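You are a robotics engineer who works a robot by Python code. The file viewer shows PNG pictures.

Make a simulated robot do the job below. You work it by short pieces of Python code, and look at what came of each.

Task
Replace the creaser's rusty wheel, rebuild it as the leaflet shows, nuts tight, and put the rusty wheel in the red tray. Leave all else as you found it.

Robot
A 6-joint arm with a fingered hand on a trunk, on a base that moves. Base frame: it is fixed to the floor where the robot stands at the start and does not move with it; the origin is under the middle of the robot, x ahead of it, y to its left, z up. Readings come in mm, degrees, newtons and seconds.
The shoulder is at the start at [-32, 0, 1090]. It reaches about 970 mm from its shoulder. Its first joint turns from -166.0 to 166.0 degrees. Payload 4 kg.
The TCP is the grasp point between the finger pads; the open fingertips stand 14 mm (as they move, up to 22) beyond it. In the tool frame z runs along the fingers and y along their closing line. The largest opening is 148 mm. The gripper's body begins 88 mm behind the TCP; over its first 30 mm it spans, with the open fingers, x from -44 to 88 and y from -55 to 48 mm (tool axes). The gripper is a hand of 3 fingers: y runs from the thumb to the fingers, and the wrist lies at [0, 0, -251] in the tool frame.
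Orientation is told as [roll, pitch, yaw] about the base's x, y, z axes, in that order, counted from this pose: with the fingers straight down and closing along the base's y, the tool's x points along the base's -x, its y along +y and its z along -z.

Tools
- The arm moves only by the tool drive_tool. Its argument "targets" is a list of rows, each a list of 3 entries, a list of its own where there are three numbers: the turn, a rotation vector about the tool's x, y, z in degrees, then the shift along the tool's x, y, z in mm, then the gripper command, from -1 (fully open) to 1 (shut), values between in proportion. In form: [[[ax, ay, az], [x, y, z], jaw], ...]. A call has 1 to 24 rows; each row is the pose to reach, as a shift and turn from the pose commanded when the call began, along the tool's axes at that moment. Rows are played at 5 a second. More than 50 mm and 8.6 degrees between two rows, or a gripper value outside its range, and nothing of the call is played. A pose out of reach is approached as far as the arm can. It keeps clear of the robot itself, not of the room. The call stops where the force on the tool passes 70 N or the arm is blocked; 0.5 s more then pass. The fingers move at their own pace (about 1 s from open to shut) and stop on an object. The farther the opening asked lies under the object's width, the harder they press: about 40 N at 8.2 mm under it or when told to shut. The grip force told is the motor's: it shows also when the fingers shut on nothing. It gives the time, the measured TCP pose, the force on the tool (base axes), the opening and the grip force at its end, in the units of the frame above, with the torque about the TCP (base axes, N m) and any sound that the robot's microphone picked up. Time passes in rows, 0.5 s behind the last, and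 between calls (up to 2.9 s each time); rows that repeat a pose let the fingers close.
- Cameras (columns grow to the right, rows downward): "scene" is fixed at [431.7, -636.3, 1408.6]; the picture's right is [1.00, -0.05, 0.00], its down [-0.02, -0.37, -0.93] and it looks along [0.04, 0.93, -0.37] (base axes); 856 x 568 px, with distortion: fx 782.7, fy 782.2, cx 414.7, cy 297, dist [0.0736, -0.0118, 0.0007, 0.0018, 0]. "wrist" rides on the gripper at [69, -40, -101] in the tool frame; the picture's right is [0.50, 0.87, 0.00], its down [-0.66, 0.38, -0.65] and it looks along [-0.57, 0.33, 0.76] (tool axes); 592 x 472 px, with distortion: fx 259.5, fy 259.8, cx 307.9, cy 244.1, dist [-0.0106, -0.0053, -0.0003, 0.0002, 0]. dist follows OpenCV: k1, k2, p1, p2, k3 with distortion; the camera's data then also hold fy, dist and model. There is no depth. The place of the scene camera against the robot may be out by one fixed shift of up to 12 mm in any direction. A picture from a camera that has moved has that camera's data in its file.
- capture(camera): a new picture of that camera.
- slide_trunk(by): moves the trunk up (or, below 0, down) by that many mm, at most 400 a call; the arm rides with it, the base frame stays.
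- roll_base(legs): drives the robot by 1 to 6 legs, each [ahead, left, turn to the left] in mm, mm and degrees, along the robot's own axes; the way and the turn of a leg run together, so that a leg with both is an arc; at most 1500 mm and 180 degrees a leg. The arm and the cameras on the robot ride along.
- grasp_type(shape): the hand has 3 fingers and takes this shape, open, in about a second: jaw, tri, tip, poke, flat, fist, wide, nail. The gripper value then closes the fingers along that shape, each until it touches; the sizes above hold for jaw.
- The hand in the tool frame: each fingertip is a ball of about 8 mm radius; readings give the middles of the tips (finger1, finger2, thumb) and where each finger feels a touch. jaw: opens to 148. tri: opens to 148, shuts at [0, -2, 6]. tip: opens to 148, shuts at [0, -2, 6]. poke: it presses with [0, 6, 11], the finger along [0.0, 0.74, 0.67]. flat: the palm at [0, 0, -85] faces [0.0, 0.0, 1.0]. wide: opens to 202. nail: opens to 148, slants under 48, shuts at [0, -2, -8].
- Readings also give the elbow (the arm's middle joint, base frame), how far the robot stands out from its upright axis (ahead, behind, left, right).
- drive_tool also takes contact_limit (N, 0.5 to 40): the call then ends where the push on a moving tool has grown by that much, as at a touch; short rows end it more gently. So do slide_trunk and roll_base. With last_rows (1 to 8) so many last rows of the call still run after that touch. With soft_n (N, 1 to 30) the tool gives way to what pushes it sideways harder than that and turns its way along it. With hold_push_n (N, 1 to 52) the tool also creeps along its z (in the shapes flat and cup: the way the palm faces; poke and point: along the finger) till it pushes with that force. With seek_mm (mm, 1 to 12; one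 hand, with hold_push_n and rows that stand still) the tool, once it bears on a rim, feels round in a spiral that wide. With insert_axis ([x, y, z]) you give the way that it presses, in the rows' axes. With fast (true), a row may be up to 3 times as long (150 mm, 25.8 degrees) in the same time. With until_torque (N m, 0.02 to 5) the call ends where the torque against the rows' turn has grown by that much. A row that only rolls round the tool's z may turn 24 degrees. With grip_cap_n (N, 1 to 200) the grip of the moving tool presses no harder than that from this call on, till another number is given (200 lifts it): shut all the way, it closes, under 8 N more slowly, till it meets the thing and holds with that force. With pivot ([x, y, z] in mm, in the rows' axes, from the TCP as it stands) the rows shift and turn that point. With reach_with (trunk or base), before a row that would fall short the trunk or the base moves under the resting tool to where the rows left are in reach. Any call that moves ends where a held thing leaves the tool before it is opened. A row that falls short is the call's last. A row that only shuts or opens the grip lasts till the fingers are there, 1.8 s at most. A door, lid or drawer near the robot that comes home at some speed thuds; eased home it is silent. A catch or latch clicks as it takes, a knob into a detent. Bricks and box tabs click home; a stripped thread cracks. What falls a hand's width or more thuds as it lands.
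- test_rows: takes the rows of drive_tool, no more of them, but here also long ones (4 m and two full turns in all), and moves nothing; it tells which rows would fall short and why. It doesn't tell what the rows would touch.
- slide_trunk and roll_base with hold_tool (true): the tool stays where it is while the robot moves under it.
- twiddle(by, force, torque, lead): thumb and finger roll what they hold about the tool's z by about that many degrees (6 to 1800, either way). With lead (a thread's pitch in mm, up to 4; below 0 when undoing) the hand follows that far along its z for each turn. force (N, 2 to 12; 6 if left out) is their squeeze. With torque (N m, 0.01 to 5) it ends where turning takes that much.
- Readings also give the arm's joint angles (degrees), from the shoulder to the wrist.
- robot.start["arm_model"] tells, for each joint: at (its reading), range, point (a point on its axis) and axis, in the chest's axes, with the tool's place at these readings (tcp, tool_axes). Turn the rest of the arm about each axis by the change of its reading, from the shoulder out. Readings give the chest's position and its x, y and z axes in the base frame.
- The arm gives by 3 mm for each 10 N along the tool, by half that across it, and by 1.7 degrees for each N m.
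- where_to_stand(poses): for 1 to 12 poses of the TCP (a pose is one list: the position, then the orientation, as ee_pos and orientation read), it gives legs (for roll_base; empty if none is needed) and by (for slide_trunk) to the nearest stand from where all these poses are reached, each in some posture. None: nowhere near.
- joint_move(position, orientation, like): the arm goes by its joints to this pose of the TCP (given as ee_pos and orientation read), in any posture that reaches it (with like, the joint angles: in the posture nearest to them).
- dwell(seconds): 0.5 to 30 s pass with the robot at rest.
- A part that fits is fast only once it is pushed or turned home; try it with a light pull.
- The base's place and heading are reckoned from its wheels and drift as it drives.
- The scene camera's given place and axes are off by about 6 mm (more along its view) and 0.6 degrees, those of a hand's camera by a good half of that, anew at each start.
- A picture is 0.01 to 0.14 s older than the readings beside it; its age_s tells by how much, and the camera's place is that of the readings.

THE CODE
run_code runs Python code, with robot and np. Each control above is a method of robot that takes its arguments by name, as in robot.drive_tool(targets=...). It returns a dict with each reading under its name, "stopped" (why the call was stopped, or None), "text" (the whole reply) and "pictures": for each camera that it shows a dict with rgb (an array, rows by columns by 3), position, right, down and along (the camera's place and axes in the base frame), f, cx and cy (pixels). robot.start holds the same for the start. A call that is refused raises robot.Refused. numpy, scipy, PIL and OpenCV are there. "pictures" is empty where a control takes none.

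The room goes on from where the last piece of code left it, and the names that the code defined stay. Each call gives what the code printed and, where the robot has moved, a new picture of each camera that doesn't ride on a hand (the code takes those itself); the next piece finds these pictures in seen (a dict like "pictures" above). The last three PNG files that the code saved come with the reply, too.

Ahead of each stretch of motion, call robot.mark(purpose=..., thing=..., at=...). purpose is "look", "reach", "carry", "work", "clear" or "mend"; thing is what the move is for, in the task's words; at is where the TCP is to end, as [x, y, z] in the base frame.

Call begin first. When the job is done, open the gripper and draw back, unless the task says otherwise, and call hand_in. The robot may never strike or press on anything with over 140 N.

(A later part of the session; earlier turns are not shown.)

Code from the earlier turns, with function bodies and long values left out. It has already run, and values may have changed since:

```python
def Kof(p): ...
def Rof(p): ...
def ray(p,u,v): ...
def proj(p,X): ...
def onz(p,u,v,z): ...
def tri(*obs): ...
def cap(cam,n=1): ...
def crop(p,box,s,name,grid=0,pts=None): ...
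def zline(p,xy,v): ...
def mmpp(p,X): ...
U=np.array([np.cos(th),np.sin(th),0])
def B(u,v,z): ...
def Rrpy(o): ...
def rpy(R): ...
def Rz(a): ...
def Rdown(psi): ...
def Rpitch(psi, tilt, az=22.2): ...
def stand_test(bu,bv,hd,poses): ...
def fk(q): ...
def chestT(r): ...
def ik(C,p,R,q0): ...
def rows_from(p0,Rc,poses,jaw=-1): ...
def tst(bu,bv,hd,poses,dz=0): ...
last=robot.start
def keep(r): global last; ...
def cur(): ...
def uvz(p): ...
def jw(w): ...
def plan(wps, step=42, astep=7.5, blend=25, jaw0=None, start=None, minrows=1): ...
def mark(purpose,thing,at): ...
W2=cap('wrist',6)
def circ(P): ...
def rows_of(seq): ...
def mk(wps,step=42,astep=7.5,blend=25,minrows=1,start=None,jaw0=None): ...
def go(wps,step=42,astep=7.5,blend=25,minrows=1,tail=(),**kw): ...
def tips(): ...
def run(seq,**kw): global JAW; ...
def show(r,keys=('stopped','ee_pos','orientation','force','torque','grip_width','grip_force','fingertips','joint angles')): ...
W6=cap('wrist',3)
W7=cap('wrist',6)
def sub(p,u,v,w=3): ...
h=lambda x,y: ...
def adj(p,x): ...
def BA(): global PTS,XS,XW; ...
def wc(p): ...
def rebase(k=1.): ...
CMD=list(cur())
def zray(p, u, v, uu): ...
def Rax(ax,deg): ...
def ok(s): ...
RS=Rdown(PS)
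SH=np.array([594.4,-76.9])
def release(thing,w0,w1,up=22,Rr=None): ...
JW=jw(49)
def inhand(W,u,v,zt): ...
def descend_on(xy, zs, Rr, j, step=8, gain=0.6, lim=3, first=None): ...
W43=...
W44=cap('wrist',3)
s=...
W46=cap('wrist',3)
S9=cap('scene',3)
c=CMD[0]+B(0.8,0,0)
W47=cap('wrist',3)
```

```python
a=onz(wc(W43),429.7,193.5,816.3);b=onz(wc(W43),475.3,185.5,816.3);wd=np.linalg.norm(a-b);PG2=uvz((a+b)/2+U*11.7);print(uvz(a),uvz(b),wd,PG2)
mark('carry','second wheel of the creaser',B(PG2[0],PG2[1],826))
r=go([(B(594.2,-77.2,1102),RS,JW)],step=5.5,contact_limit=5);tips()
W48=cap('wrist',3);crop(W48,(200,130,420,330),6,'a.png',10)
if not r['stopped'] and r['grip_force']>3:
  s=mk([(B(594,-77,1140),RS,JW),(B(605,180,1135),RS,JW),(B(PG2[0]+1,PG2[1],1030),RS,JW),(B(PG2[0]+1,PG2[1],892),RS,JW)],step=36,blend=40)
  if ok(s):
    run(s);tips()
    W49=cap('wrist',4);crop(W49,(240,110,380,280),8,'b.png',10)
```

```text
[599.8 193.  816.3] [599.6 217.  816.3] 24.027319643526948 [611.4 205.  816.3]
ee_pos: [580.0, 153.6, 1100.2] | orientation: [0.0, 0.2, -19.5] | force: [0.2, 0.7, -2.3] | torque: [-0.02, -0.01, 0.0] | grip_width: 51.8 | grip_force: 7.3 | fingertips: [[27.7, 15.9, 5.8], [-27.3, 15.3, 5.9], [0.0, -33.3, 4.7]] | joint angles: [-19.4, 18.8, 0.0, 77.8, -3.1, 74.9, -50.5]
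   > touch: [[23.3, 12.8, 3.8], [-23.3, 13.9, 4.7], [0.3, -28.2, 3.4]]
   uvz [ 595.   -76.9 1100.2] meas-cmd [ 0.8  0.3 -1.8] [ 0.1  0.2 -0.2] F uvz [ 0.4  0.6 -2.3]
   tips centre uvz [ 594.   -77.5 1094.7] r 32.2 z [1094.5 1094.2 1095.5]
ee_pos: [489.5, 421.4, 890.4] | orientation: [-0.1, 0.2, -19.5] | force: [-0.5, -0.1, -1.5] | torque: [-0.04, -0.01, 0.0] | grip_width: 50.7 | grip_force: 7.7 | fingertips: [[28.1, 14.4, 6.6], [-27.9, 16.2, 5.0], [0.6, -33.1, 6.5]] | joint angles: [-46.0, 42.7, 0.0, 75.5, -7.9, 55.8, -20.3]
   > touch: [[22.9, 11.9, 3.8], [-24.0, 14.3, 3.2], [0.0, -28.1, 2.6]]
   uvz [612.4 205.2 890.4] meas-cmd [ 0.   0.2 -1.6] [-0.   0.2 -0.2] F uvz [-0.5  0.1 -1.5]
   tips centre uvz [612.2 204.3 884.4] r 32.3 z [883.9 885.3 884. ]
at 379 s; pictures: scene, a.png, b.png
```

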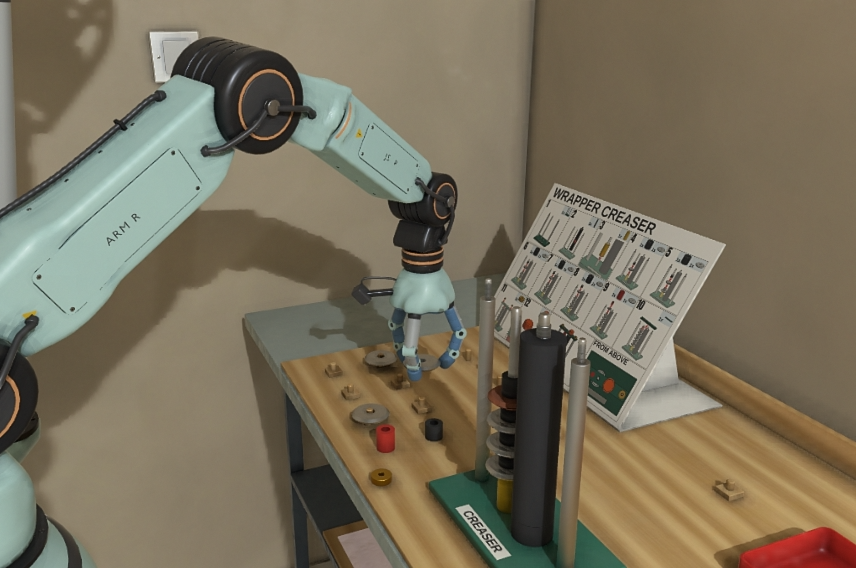

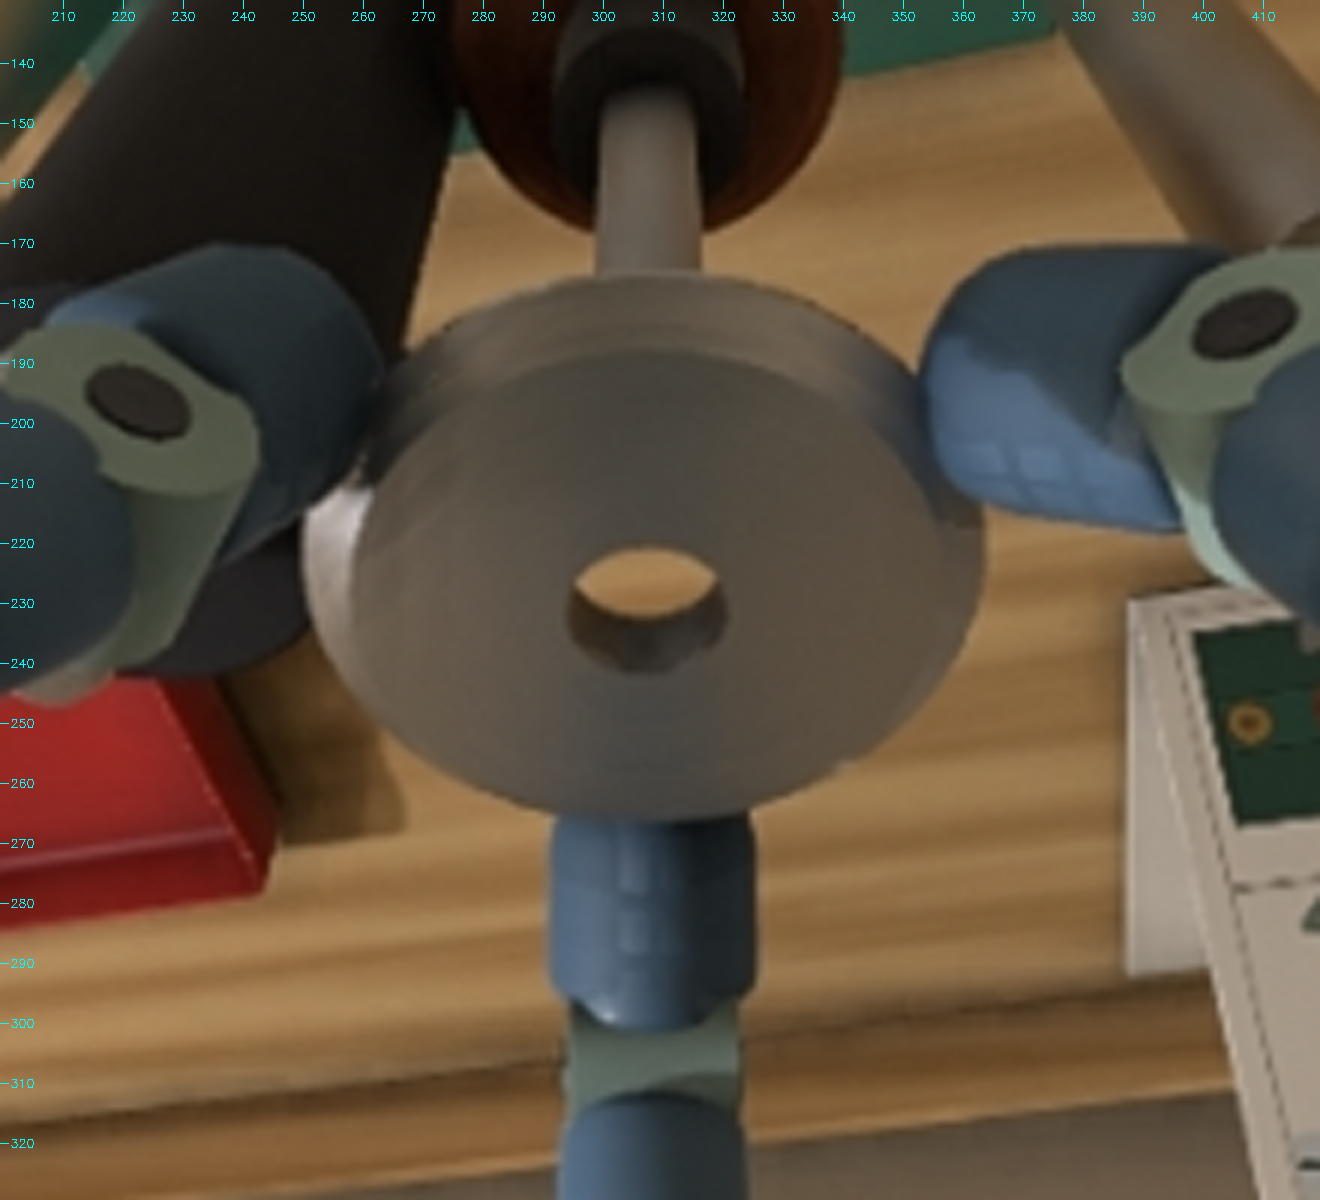

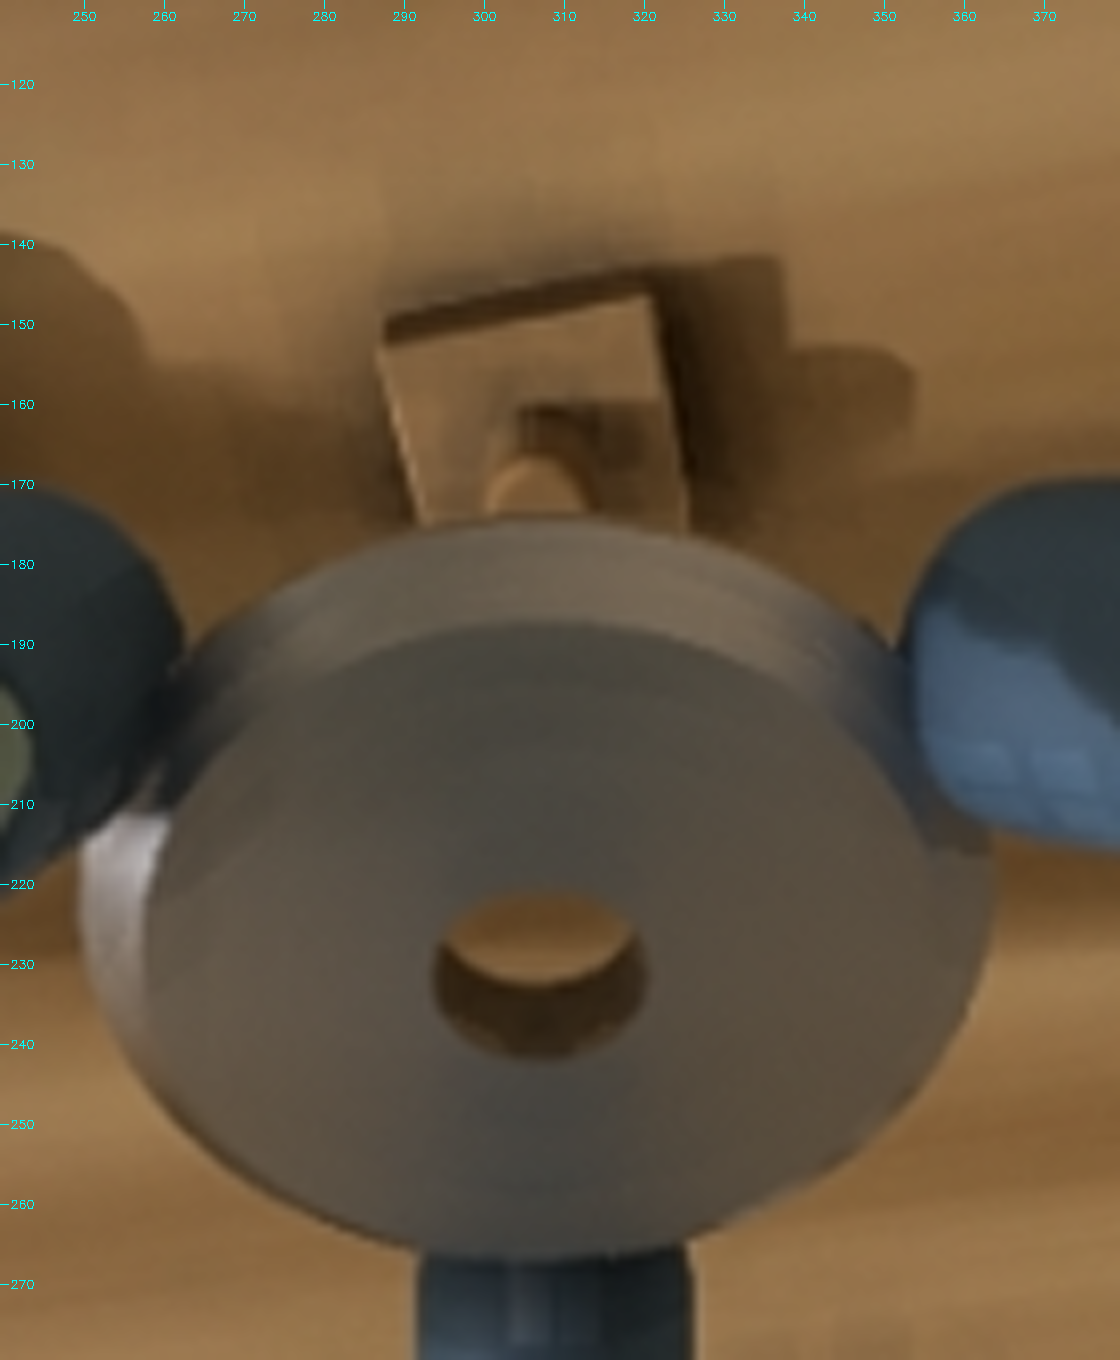

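```python
a=onz(wc(W49),286.7,153.3,816.3);b=onz(wc(W49),321,146.3,816.3);pg=uvz((a+b)/2+U*11.7)
print(uvz(a),uvz(b),'peg',pg,uvz(onz(wc(W49),306.7,172.7,826.3)))
p,Rm=cur();hh=inhand(W49,307,231.3,-1.2);off=uvz(Rm@hh);print('hole off',off)
xy=(pg[:2]+PG2[:2])/2-off[:2];print(xy)
descend_on(xy,[843],RS,JW,step=12,first=.7)
r=descend_on(xy,[820],RS,JW,step=3.5,first=.5,lim=2.5);tips()
W50=cap('wrist',3);crop(W50,(240,140,380,280),8,'a.png',10)
```

```text
[598.4 193.1 816.3] [598.5 216.9 816.3] peg [610.1 205.  816.3] [610.4 204.6 826.3]
hole off [-2.8 -0.2  1.2]
[613.6 205.2]
ee_pos: [491.0, 422.6, 843.1] | orientation: [-0.1, 0.2, -19.5] | force: [0.5, -0.4, -1.8] | torque: [-0.02, -0.02, -0.02] | grip_width: 50.4 | grip_force: 6.2 | fingertips: [[27.9, 15.9, 6.1], [-27.9, 16.2, 5.0], [0.6, -33.1, 6.5]] | joint angles: [-45.6, 47.0, 0.0, 75.6, -8.3, 51.3, -20.0]
   > touch: [[22.7, 12.6, 5.3], [-23.1, 13.5, 2.6], [0.7, -27.7, 3.3]]
   uvz [614.3 205.8 843.1] meas-cmd [1.1 0.7 0.1] [-0.   0.2 -0.2] F uvz [ 0.3 -0.6 -1.8]
ee_pos: [489.5, 422.6, 823.4] | orientation: [0.0, 0.3, -19.5] | force: [-0.5, 0.8, 0.4] | torque: [0.04, 0.03, -0.04] | grip_width: 46.0 | grip_force: 2.8 | fingertips: [[27.1, 15.1, 6.0], [-25.0, 14.5, 5.3], [0.2, -31.2, 6.6]] | joint angles: [-45.4, 48.7, 0.0, 75.8, -8.4, 49.3, -19.9]
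   > touch: [[23.1, 13.9, 8.6], [-20.3, 13.9, -0.6], [1.7, -28.6, -4.1]]
   > stopped in row 8: the force on the tool changed by as much as was asked; the commanded pose now lies on the row's line, as far along as the tool got
   uvz [612.9 206.3 823.4] meas-cmd [0.  1.5 0. ] [ 0.1  0.3 -0.2] F uvz [-0.2  0.9  0.4]
   tips centre uvz [611.4 206.5 817.4] r 30.4 z [817.5 818.  816.8]
at 383 s; pictures: scene, a.png
```

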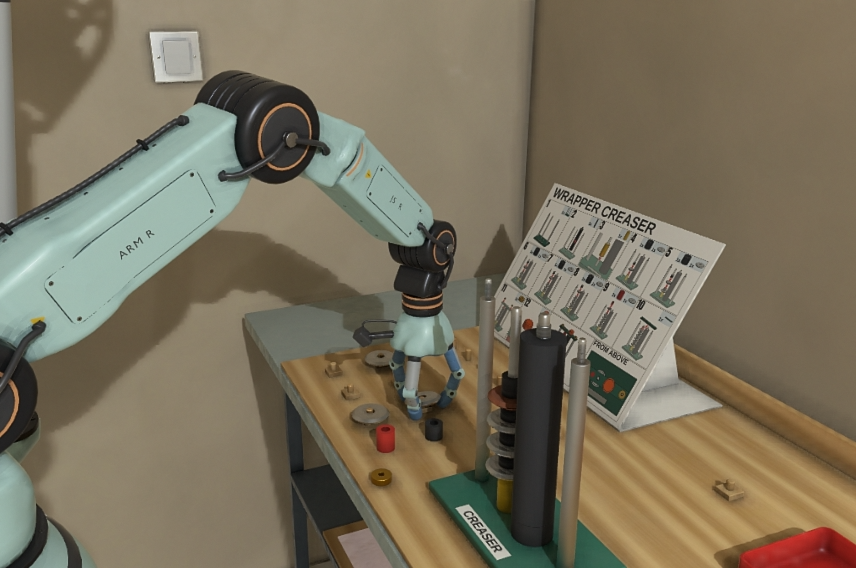

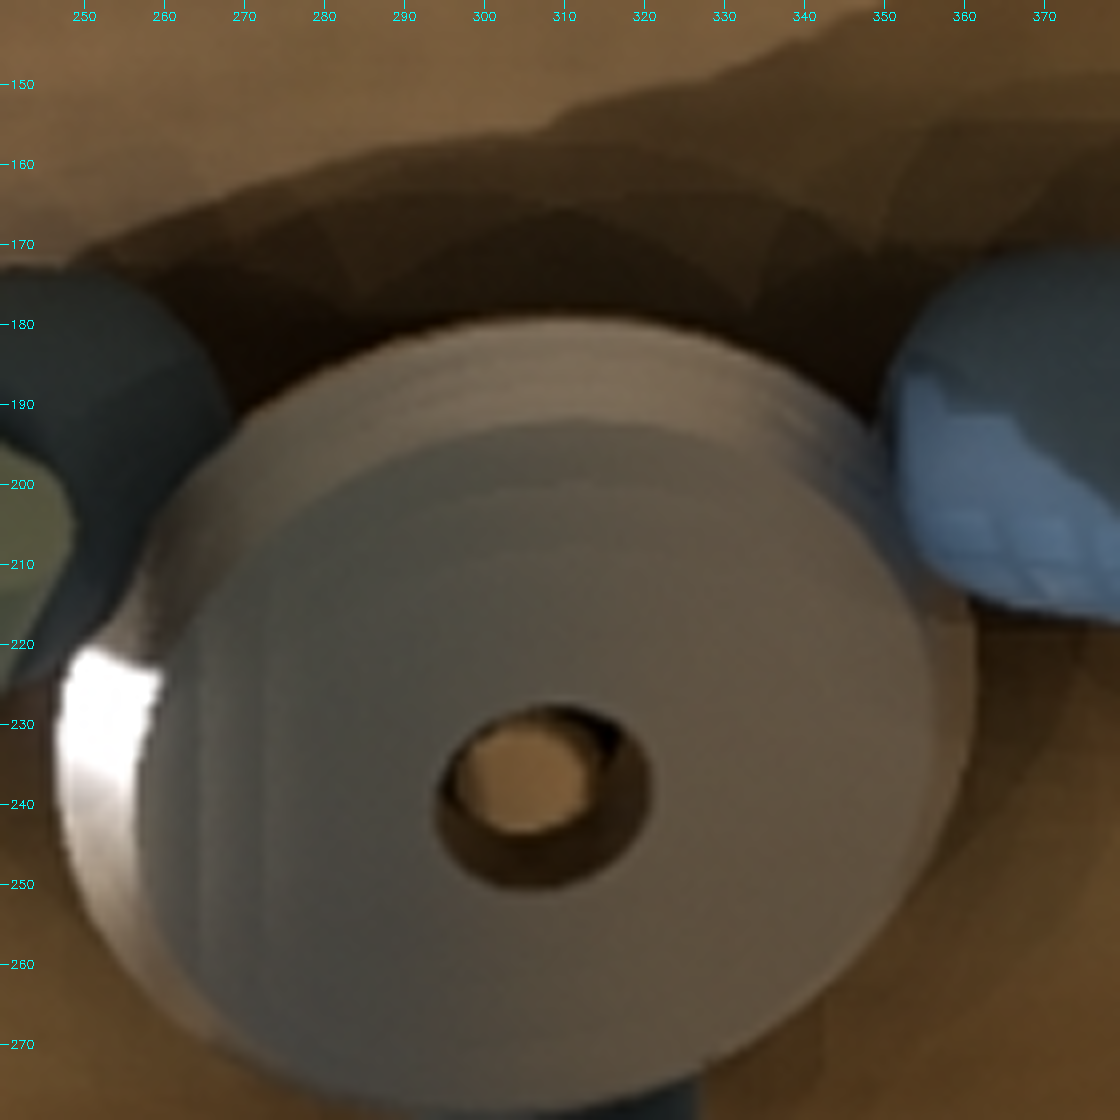

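```python
WH2_REST=dict(pose=cur(),cmd=CMD[0].copy())
release('second wheel of the creaser',56,68,26)
W51=cap('wrist',3);crop(W51,(0,0,592,472),2,'a.png',50)
S9=cap('scene',4);crop(S9,(320,330,480,500),6,'c.png',10)
```

```text
ee_pos: [490.8, 421.8, 849.5] | orientation: [0.0, 0.2, -19.5] | force: [-0.3, 0.2, -0.1] | torque: [-0.02, 0.0, 0.01] | grip_width: 67.9 | grip_force: 0.0 | fingertips: [[36.3, 21.0, 6.3], [-36.8, 21.3, 5.6], [-0.1, -42.4, 6.0]] | joint angles: [-45.5, 46.5, 0.0, 75.6, -8.2, 51.8, -20.2]
   uvz [613.8 205.1 849.5] meas-cmd [0.9 0.3 0.1] [ 0.1  0.2 -0.2] F uvz [-0.2  0.3 -0.1]
at 386 s; pictures: scene, a.png, c.png
```

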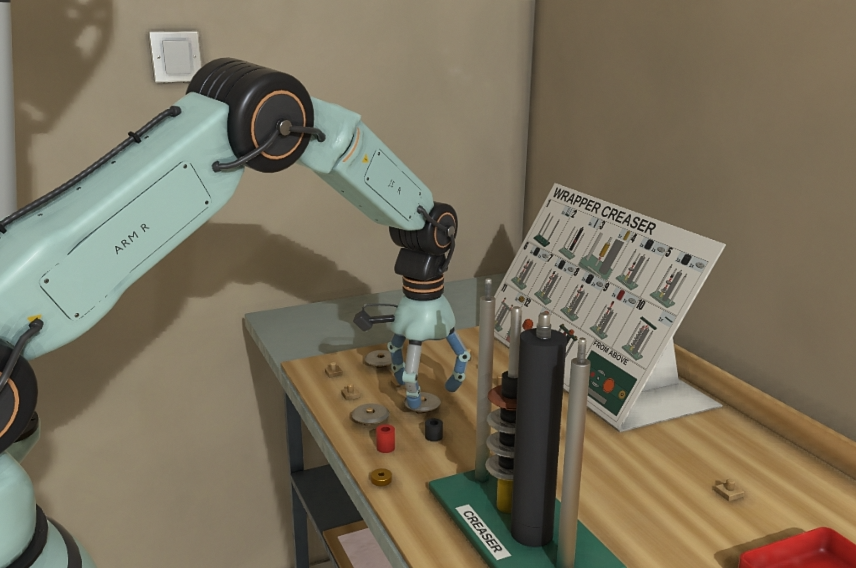

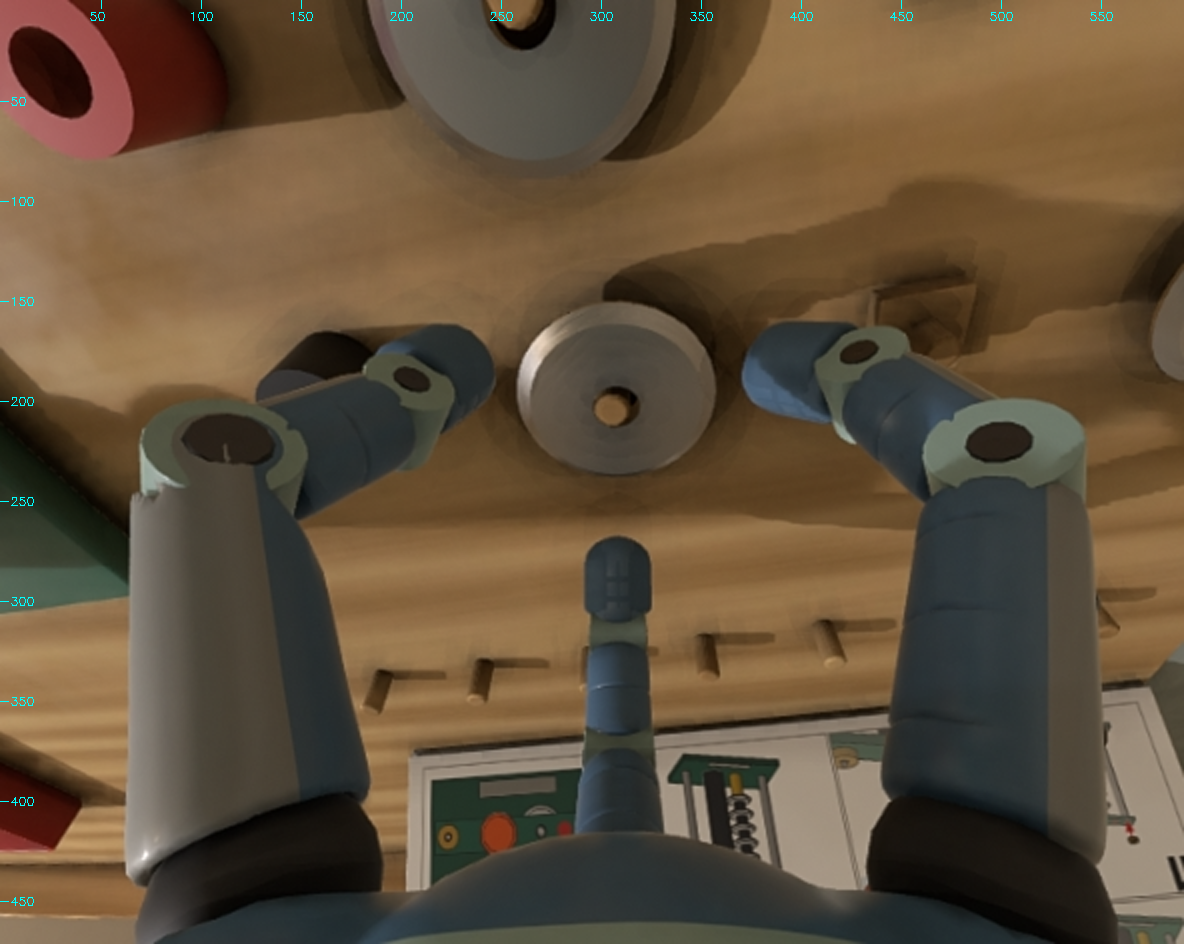

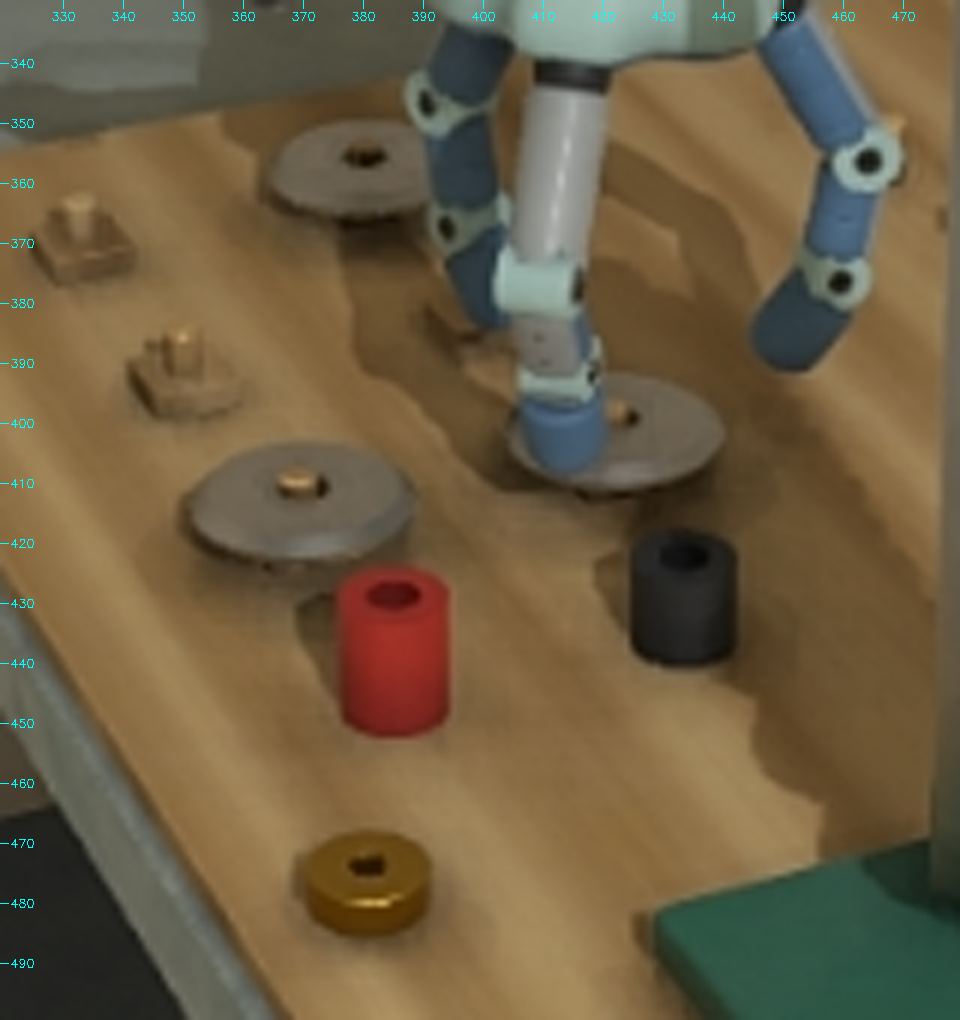

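```python
mark('reach','lower black spacer of the creaser',B(*SH,1000))
s=mk([(B(612,200,1125),RS,jw(55)),(B(596,10,1165),RS,jw(38)),(B(594,-77,1150),RS,jw(38)),(B(594,-77,1102),RS,jw(38))],step=40,blend=40)
if ok(s):
    run(s)
    descend_on((594,-77.2),[1078],RS,jw(38),first=.45)
    e=uvz(cur()[0])[:2]-[594,-77.2];print(e)
    if np.abs(e).max()<2.5:
        r=descend_on((594,-77),[1014],RS,jw(38),first=.4,step=9)
        if not r['stopped']: r=descend_on((594,-76.8),[1000.5],RS,jw(38),first=.4,step=3.5)
        tips()
        W52=cap('wrist',3);crop(W52,(60,80,560,472),2,'b.png',20)
        S9=cap('scene',3);crop(S9,(450,250,630,430),6,'c.png',10)
```

```text
ee_pos: [578.7, 153.2, 1103.1] | orientation: [-0.1, 0.2, -19.5] | force: [-0.6, -0.4, -0.6] | torque: [0.01, 0.0, 0.01] | grip_width: 38.2 | grip_force: 0.1 | fingertips: [[22.6, 12.9, 5.7], [-23.4, 12.3, 5.2], [0.1, -27.2, 5.6]] | joint angles: [-19.5, 18.4, 0.0, 78.0, -3.1, 75.1, -50.4]
   uvz [ 593.7  -76.8 1103.1] meas-cmd [-0.3  0.2  1.1] [-0.   0.2 -0.2] F uvz [-0.7 -0.1 -0.6]
ee_pos: [579.8, 153.6, 1077.7] | orientation: [-0.1, 0.2, -19.5] | force: [0.3, -0.2, 0.3] | torque: [-0.02, -0.05, 0.0] | grip_width: 38.2 | grip_force: 0.0 | fingertips: [[22.6, 12.9, 5.7], [-23.4, 12.3, 5.2], [0.1, -27.2, 5.6]] | joint angles: [-19.3, 19.4, 0.0, 80.6, -3.2, 71.5, -50.4]
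   uvz [ 594.9  -76.9 1077.7] meas-cmd [ 0.9  0.1 -0.3] [-0.   0.2 -0.2] F uvz [ 0.2 -0.3  0.3]
[0.9 0.3]
ee_pos: [579.3, 153.2, 1012.5] | orientation: [-0.1, 0.2, -19.5] | force: [0.5, -0.2, -0.1] | torque: [-0.04, 0.02, -0.01] | grip_width: 38.2 | grip_force: 0.1 | fingertips: [[22.6, 12.9, 5.7], [-23.4, 12.3, 5.2], [0.1, -27.2, 5.6]] | joint angles: [-19.0, 22.3, 0.0, 86.8, -3.3, 62.4, -50.2]
   uvz [ 594.2  -77.  1012.5] meas-cmd [ 0.6 -0.  -1.5] [-0.   0.2 -0.2] F uvz [ 0.4 -0.4 -0.1]
ee_pos: [579.3, 154.9, 999.9] | orientation: [-0.1, 0.2, -19.5] | force: [0.1, 0.4, -0.3] | torque: [0.02, 0.02, 0.0] | grip_width: 38.2 | grip_force: 0.0 | fingertips: [[22.6, 12.9, 5.7], [-23.4, 12.3, 5.2], [0.1, -27.2, 5.6]] | joint angles: [-18.9, 23.1, 0.0, 87.8, -3.4, 60.5, -50.1]
   uvz [594.9 -75.5 999.9] meas-cmd [ 1.2  1.5 -0.6] [-0.   0.2 -0.2] F uvz [ 0.2  0.3 -0.3]
   tips centre uvz [594.6 -76.1 994.4] r 26.5 z [994.3 994.6 994.3]
at 395 s; pictures: scene, b.png, c.png
```

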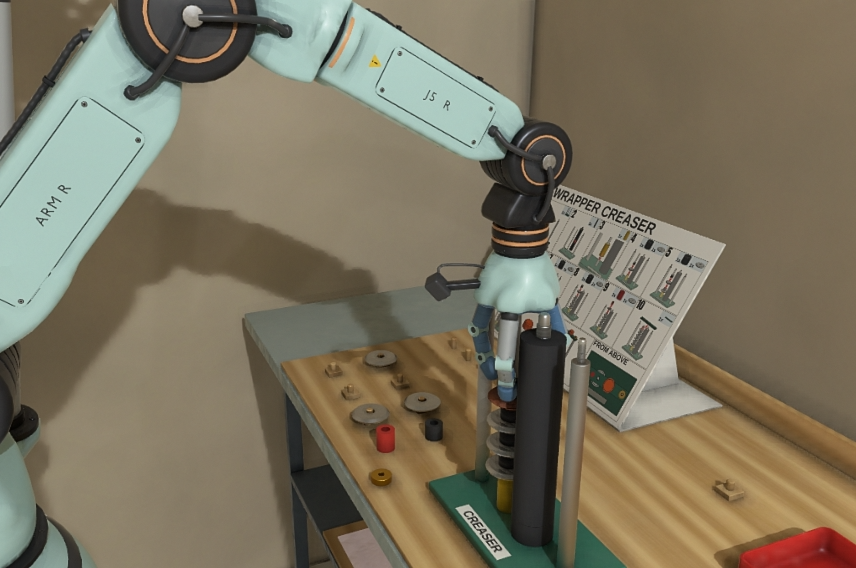

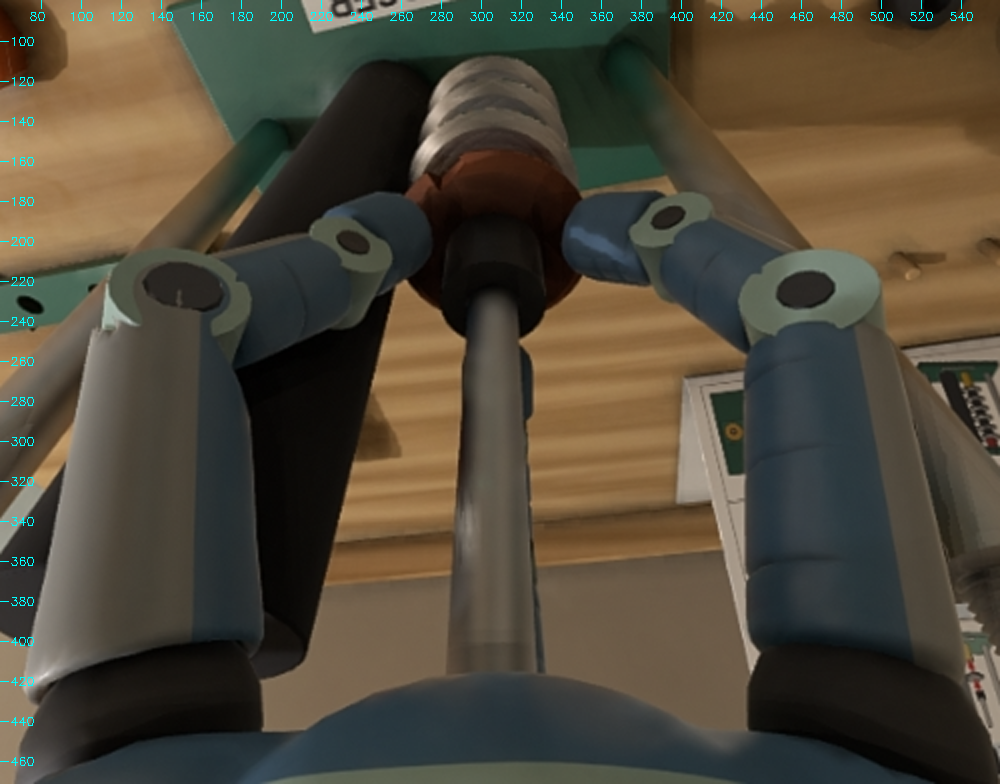

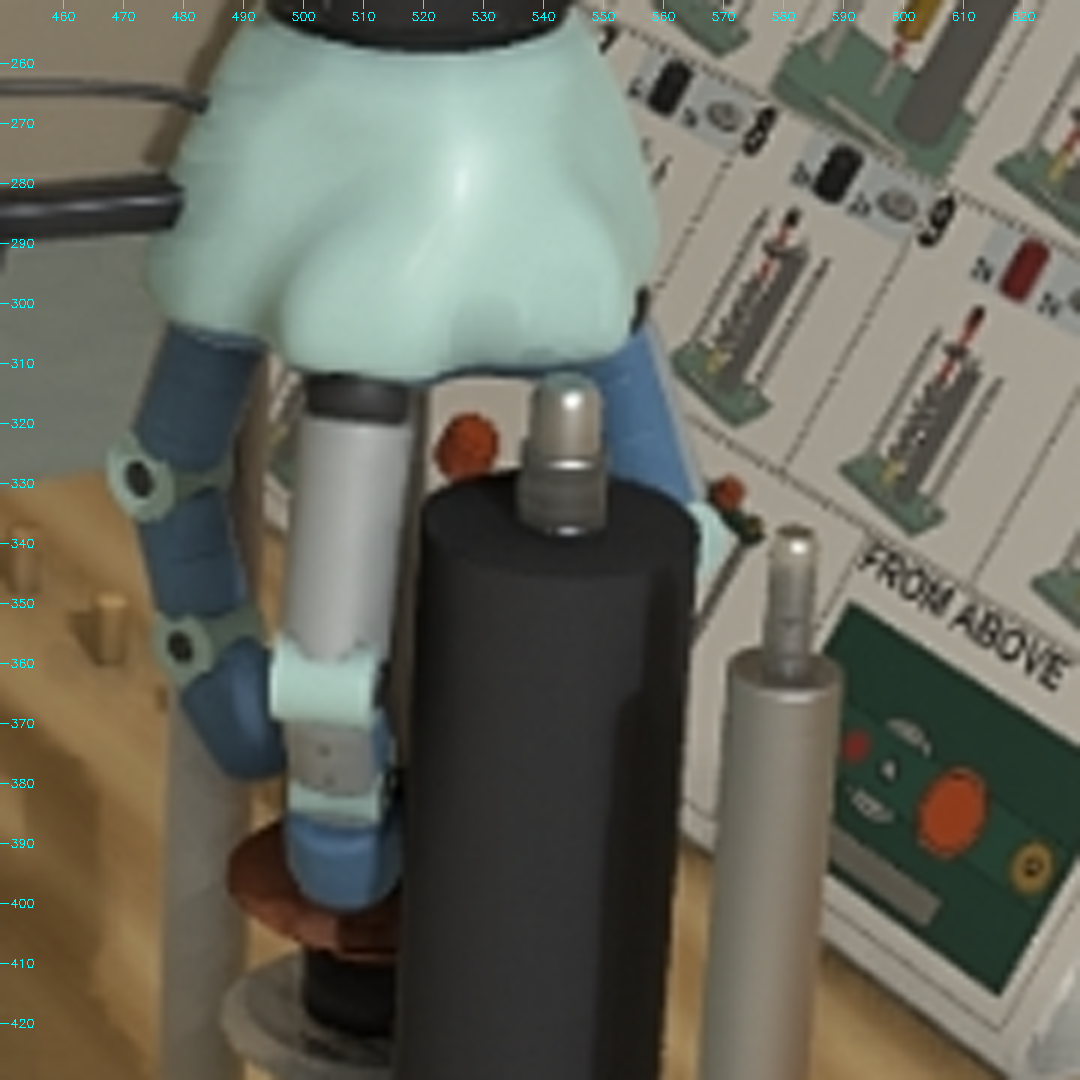

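```python
c=CMD[0]+B(0,-.4,0);run([(c,RS,1),(c,RS,1)],grip_cap_n=12);tips()
BK2=dict(pose=cur(),W=cap('wrist',2))
BK2P=np.array([665.,122.])
mark('carry','lower black spacer of the creaser',B(*BK2P,833))
if last['grip_force']>5:
  r=go([(B(593.8,-77.2,1112),RS,1)],step=8,contact_limit=6)
  W53=cap('wrist',3);crop(W53,(200,100,420,330),5,'b.png',10)
  s=mk([(B(594,-77,1150),RS,1),(B(640,105,1125),RS,1),(B(*BK2P,1030),RS,1),(B(*BK2P,846),RS,1)],step=42,blend=40)
  if not r['stopped'] and ok(s):
    run(s);tips()
    W54=cap('wrist',3);crop(W54,(0,0,592,472),2,'a.png',50)
    go([(B(*BK2P,824),RS,1)],step=4.5,contact_limit=2.5);tips()
```

```text
ee_pos: [578.7, 153.0, 999.7] | orientation: [-0.1, 0.2, -19.5] | force: [0.3, -1.4, 0.6] | torque: [0.0, 0.02, 0.01] | grip_width: 20.0 | grip_force: 8.2 | fingertips: [[14.4, 8.3, 5.4], [-16.3, 9.5, 6.6], [-0.2, -18.0, 6.2]] | joint angles: [-18.8, 23.1, 0.0, 87.9, -3.4, 60.5, -50.1]
   > touch: [[10.3, 5.8, 5.9], [-11.0, 7.6, 6.9], [0.5, -12.7, 6.4]]
   uvz [593.6 -77.  999.7] meas-cmd [-0.   0.4 -0.8] [-0.   0.2 -0.2] F uvz [-0.3 -1.4  0.6]
   tips centre uvz [594.4 -78.  993.6] r 17.8 z [994.3 993.  993.5]
ee_pos: [579.9, 152.2, 1112.2] | orientation: [0.0, 0.2, -19.5] | force: [-0.5, -0.6, -0.2] | torque: [-0.02, 0.01, -0.03] | grip_width: 18.3 | grip_force: 9.3 | fingertips: [[15.0, 9.1, 6.7], [-16.3, 9.5, 6.6], [-0.2, -18.0, 6.2]] | joint angles: [-19.4, 18.4, 0.0, 76.2, -3.1, 76.8, -50.5]
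   > touch: [[10.2, 6.2, 5.7], [-10.6, 7.0, 6.4], [-0.7, -12.6, 6.4]]
   uvz [ 594.4  -78.2 1112.2] meas-cmd [ 0.6 -1.   0.2] [ 0.1  0.2 -0.2] F uvz [-0.7 -0.4 -0.2]
ee_pos: [572.3, 364.0, 847.0] | orientation: [-0.1, 0.2, -19.5] | force: [-0.7, 0.3, -0.5] | torque: [0.03, 0.02, 0.04] | grip_width: 17.7 | grip_force: 8.8 | fingertips: [[15.0, 8.3, 6.0], [-16.3, 9.5, 6.6], [-0.2, -18.0, 6.2]] | joint angles: [-36.7, 49.5, 0.0, 68.1, -6.6, 55.4, -30.4]
   > touch: [[10.2, 6.7, 5.7], [-11.9, 7.0, 5.7], [-0.1, -11.9, 5.5]]
   uvz [667.4 120.8 847. ] meas-cmd [ 2.4 -1.2  1. ] [-0.   0.2 -0.2] F uvz [-0.5  0.5 -0.5]
   tips centre uvz [668.1 120.1 840.7] r 18.0 z [841.  840.3 840.8]
ee_pos: [569.3, 363.9, 831.4] | orientation: [-0.1, 0.2, -19.5] | force: [0.1, 0.0, 0.7] | torque: [0.01, 0.02, 0.0] | grip_width: 18.2 | grip_force: 10.0 | fingertips: [[15.0, 8.3, 6.0], [-16.3, 9.5, 6.6], [-0.2, -18.0, 6.2]] | joint angles: [-36.7, 50.6, 0.0, 68.5, -6.7, 53.8, -30.1]
   > touch: [[10.0, 5.4, 5.9], [-10.5, 6.8, 6.5], [0.1, -12.6, 6.4]]
   > stopped in row 6: the force on the tool changed by as much as was asked; the commanded pose now lies on the row's line, as far along as the tool got
   uvz [664.6 121.8 831.4] meas-cmd [-0.4 -0.2  0. ] [-0.   0.2 -0.2] F uvz [ 0.1 -0.   0.7]
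   tips centre uvz [665.3 121.2 825.1] r 18.0 z [825.4 824.7 825.2]
at 407 s; pictures: scene, b.png, a.png
```

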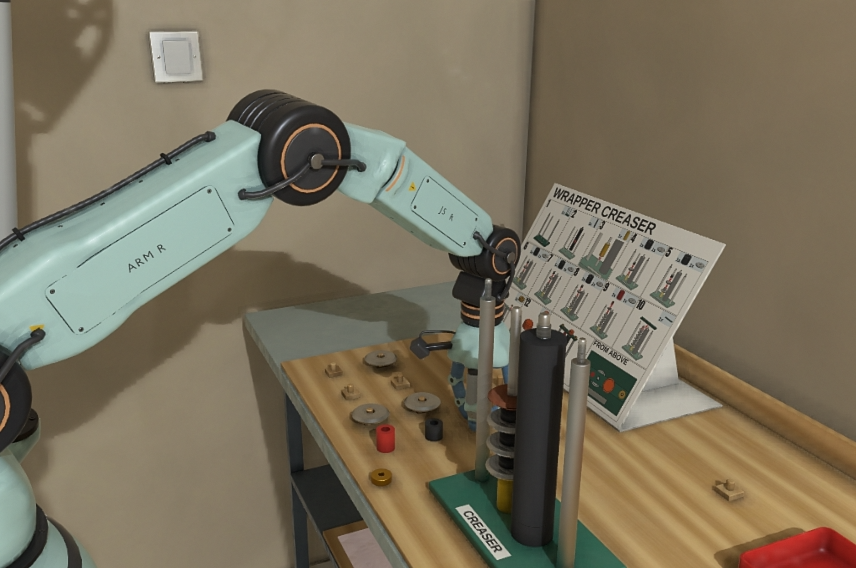

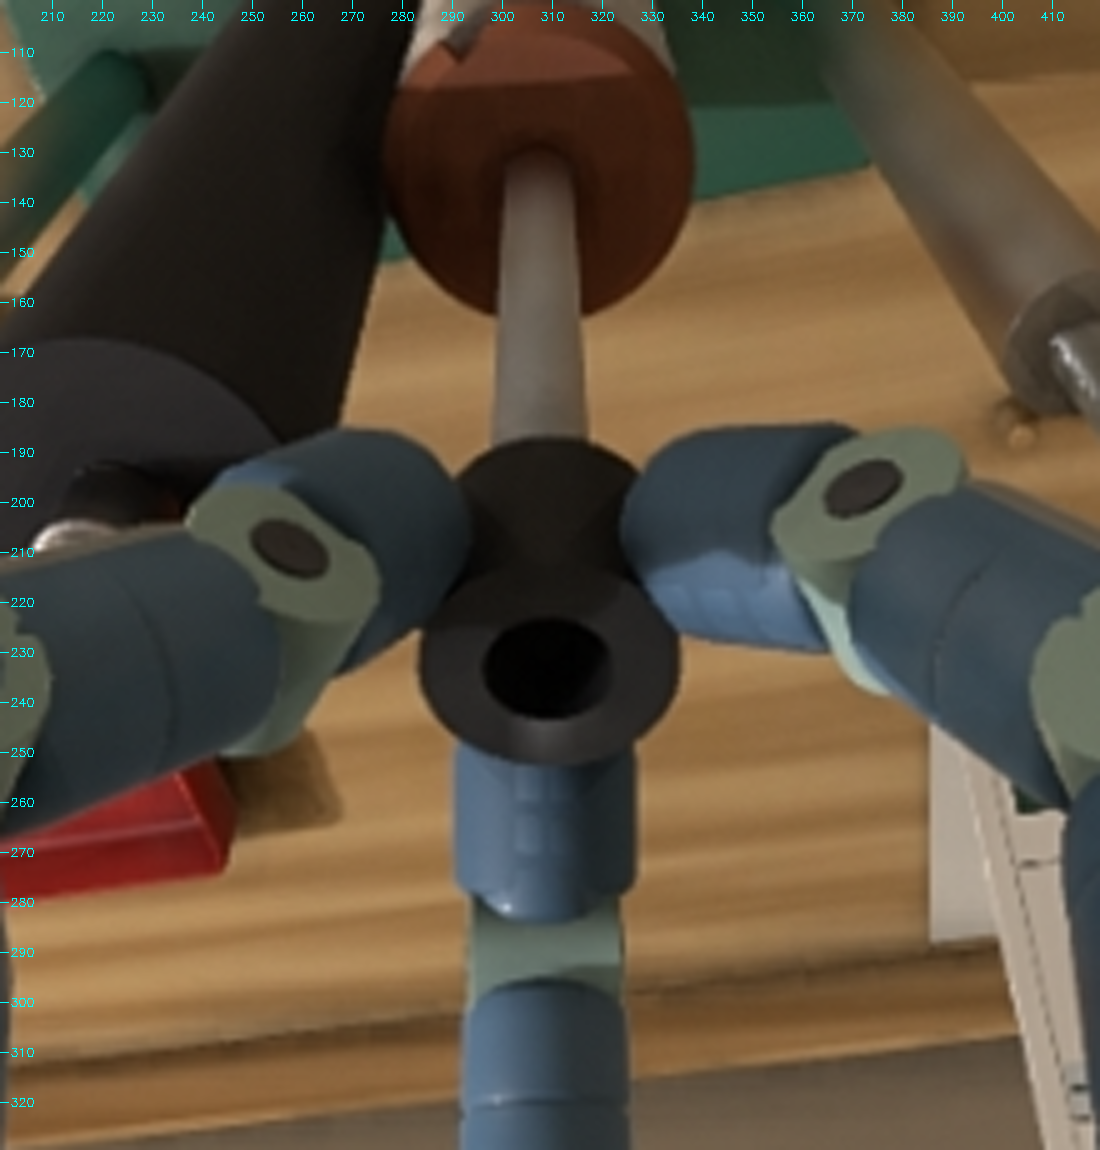

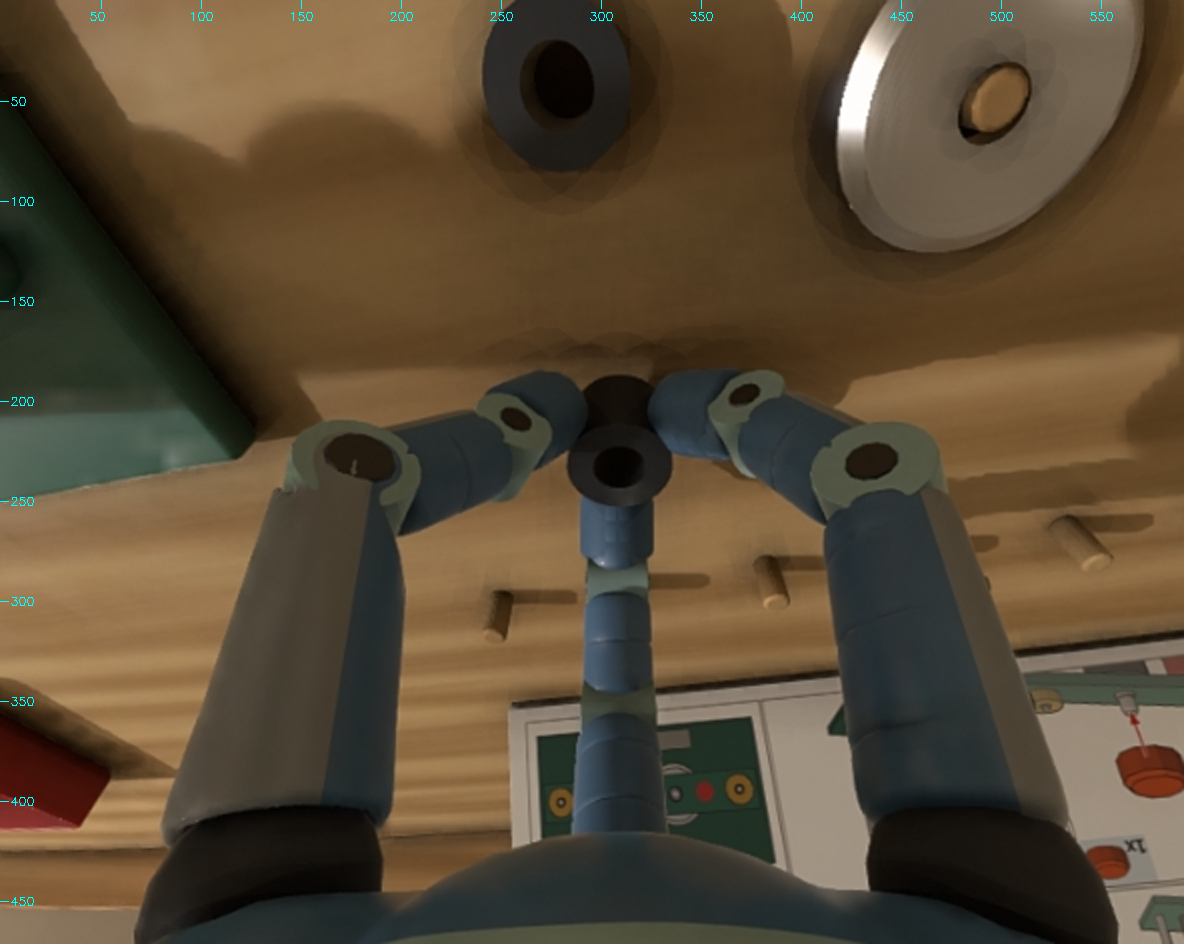

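```python
BK2_REST=dict(pose=cur(),cmd=CMD[0].copy())
release('lower black spacer of the creaser',27,40,28)
W55=cap('wrist',3);crop(W55,(230,130,390,270),8,'a.png',10)
mark('reach','rusty wheel',B(568,-74,970))
go([(B(660,125,905),RS,jw(36)),(B(625,135,965),Rdown(-16),jw(28))],step=35,blend=30)
S10=cap('scene',6);W56=cap('wrist',4);R56=last
# tray from the earlier wrist pictures
for n,(a,b) in dict(FR=(h(404,425),(wc(W2),201,238.5)),BR=(h(447,519),(wc(W2),221,275)),BL=(h(588,506),(wc(W2),280,269.5))).items():
    print(n,uvz(tri((wc(W7),*a),b)[0]))
print('FR',uvz(tri((wc(W7),*h(404,425)),(wc(W6),*h(514,777)))[0]),'FL',uvz(tri((wc(W7),*h(570,401)),(wc(W6),*h(782,767)))[0]),'BL',uvz(tri((wc(W7),*h(588,506)),(wc(W6),*h(772,832)))[0]))
crop(W56,(0,0,592,472),2,'b.png',50)
```

```text
ee_pos: [569.2, 364.0, 858.6] | orientation: [0.0, 0.2, -19.5] | force: [-0.1, 0.6, 0.3] | torque: [0.0, 0.01, -0.03] | grip_width: 41.6 | grip_force: 0.1 | fingertips: [[24.2, 14.0, 5.8], [-24.1, 13.5, 5.9], [0.1, -28.4, 6.1]] | joint angles: [-36.9, 48.1, 0.0, 68.5, -6.5, 56.3, -30.3]
   uvz [664.5 121.9 858.6] meas-cmd [-0.5 -0.1 -0.8] [ 0.1  0.2 -0.2] F uvz [0.1 0.6 0.3]
ee_pos: [527.0, 363.0, 964.7] | orientation: [-0.2, -0.1, -15.9] | force: [0.1, 0.0, 0.5] | torque: [0.01, -0.04, -0.02] | grip_width: 27.3 | grip_force: 0.0 | fingertips: [[17.7, 10.6, 5.8], [-18.7, 11.3, 6.3], [-0.5, -21.8, 5.9]] | joint angles: [-40.3, 35.0, 0.0, 75.7, -6.8, 62.4, -31.1]
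   uvz [625.1 137.  964.7] meas-cmd [ 0.1  2.  -0.3] [-0.2 -0.   0.1] F uvz [ 0.1 -0.   0.5]
FR [ 757.4 -421.2  846.7]
BR [ 907.8 -440.9  816.9]
BL [ 884.4 -270.6  843.4]
FR [ 759.9 -424.3  842.9] FL [ 756.  -265.8  846.3] BL [ 883.9 -268.   845.4]
at 410 s; pictures: scene, a.png, b.png
```

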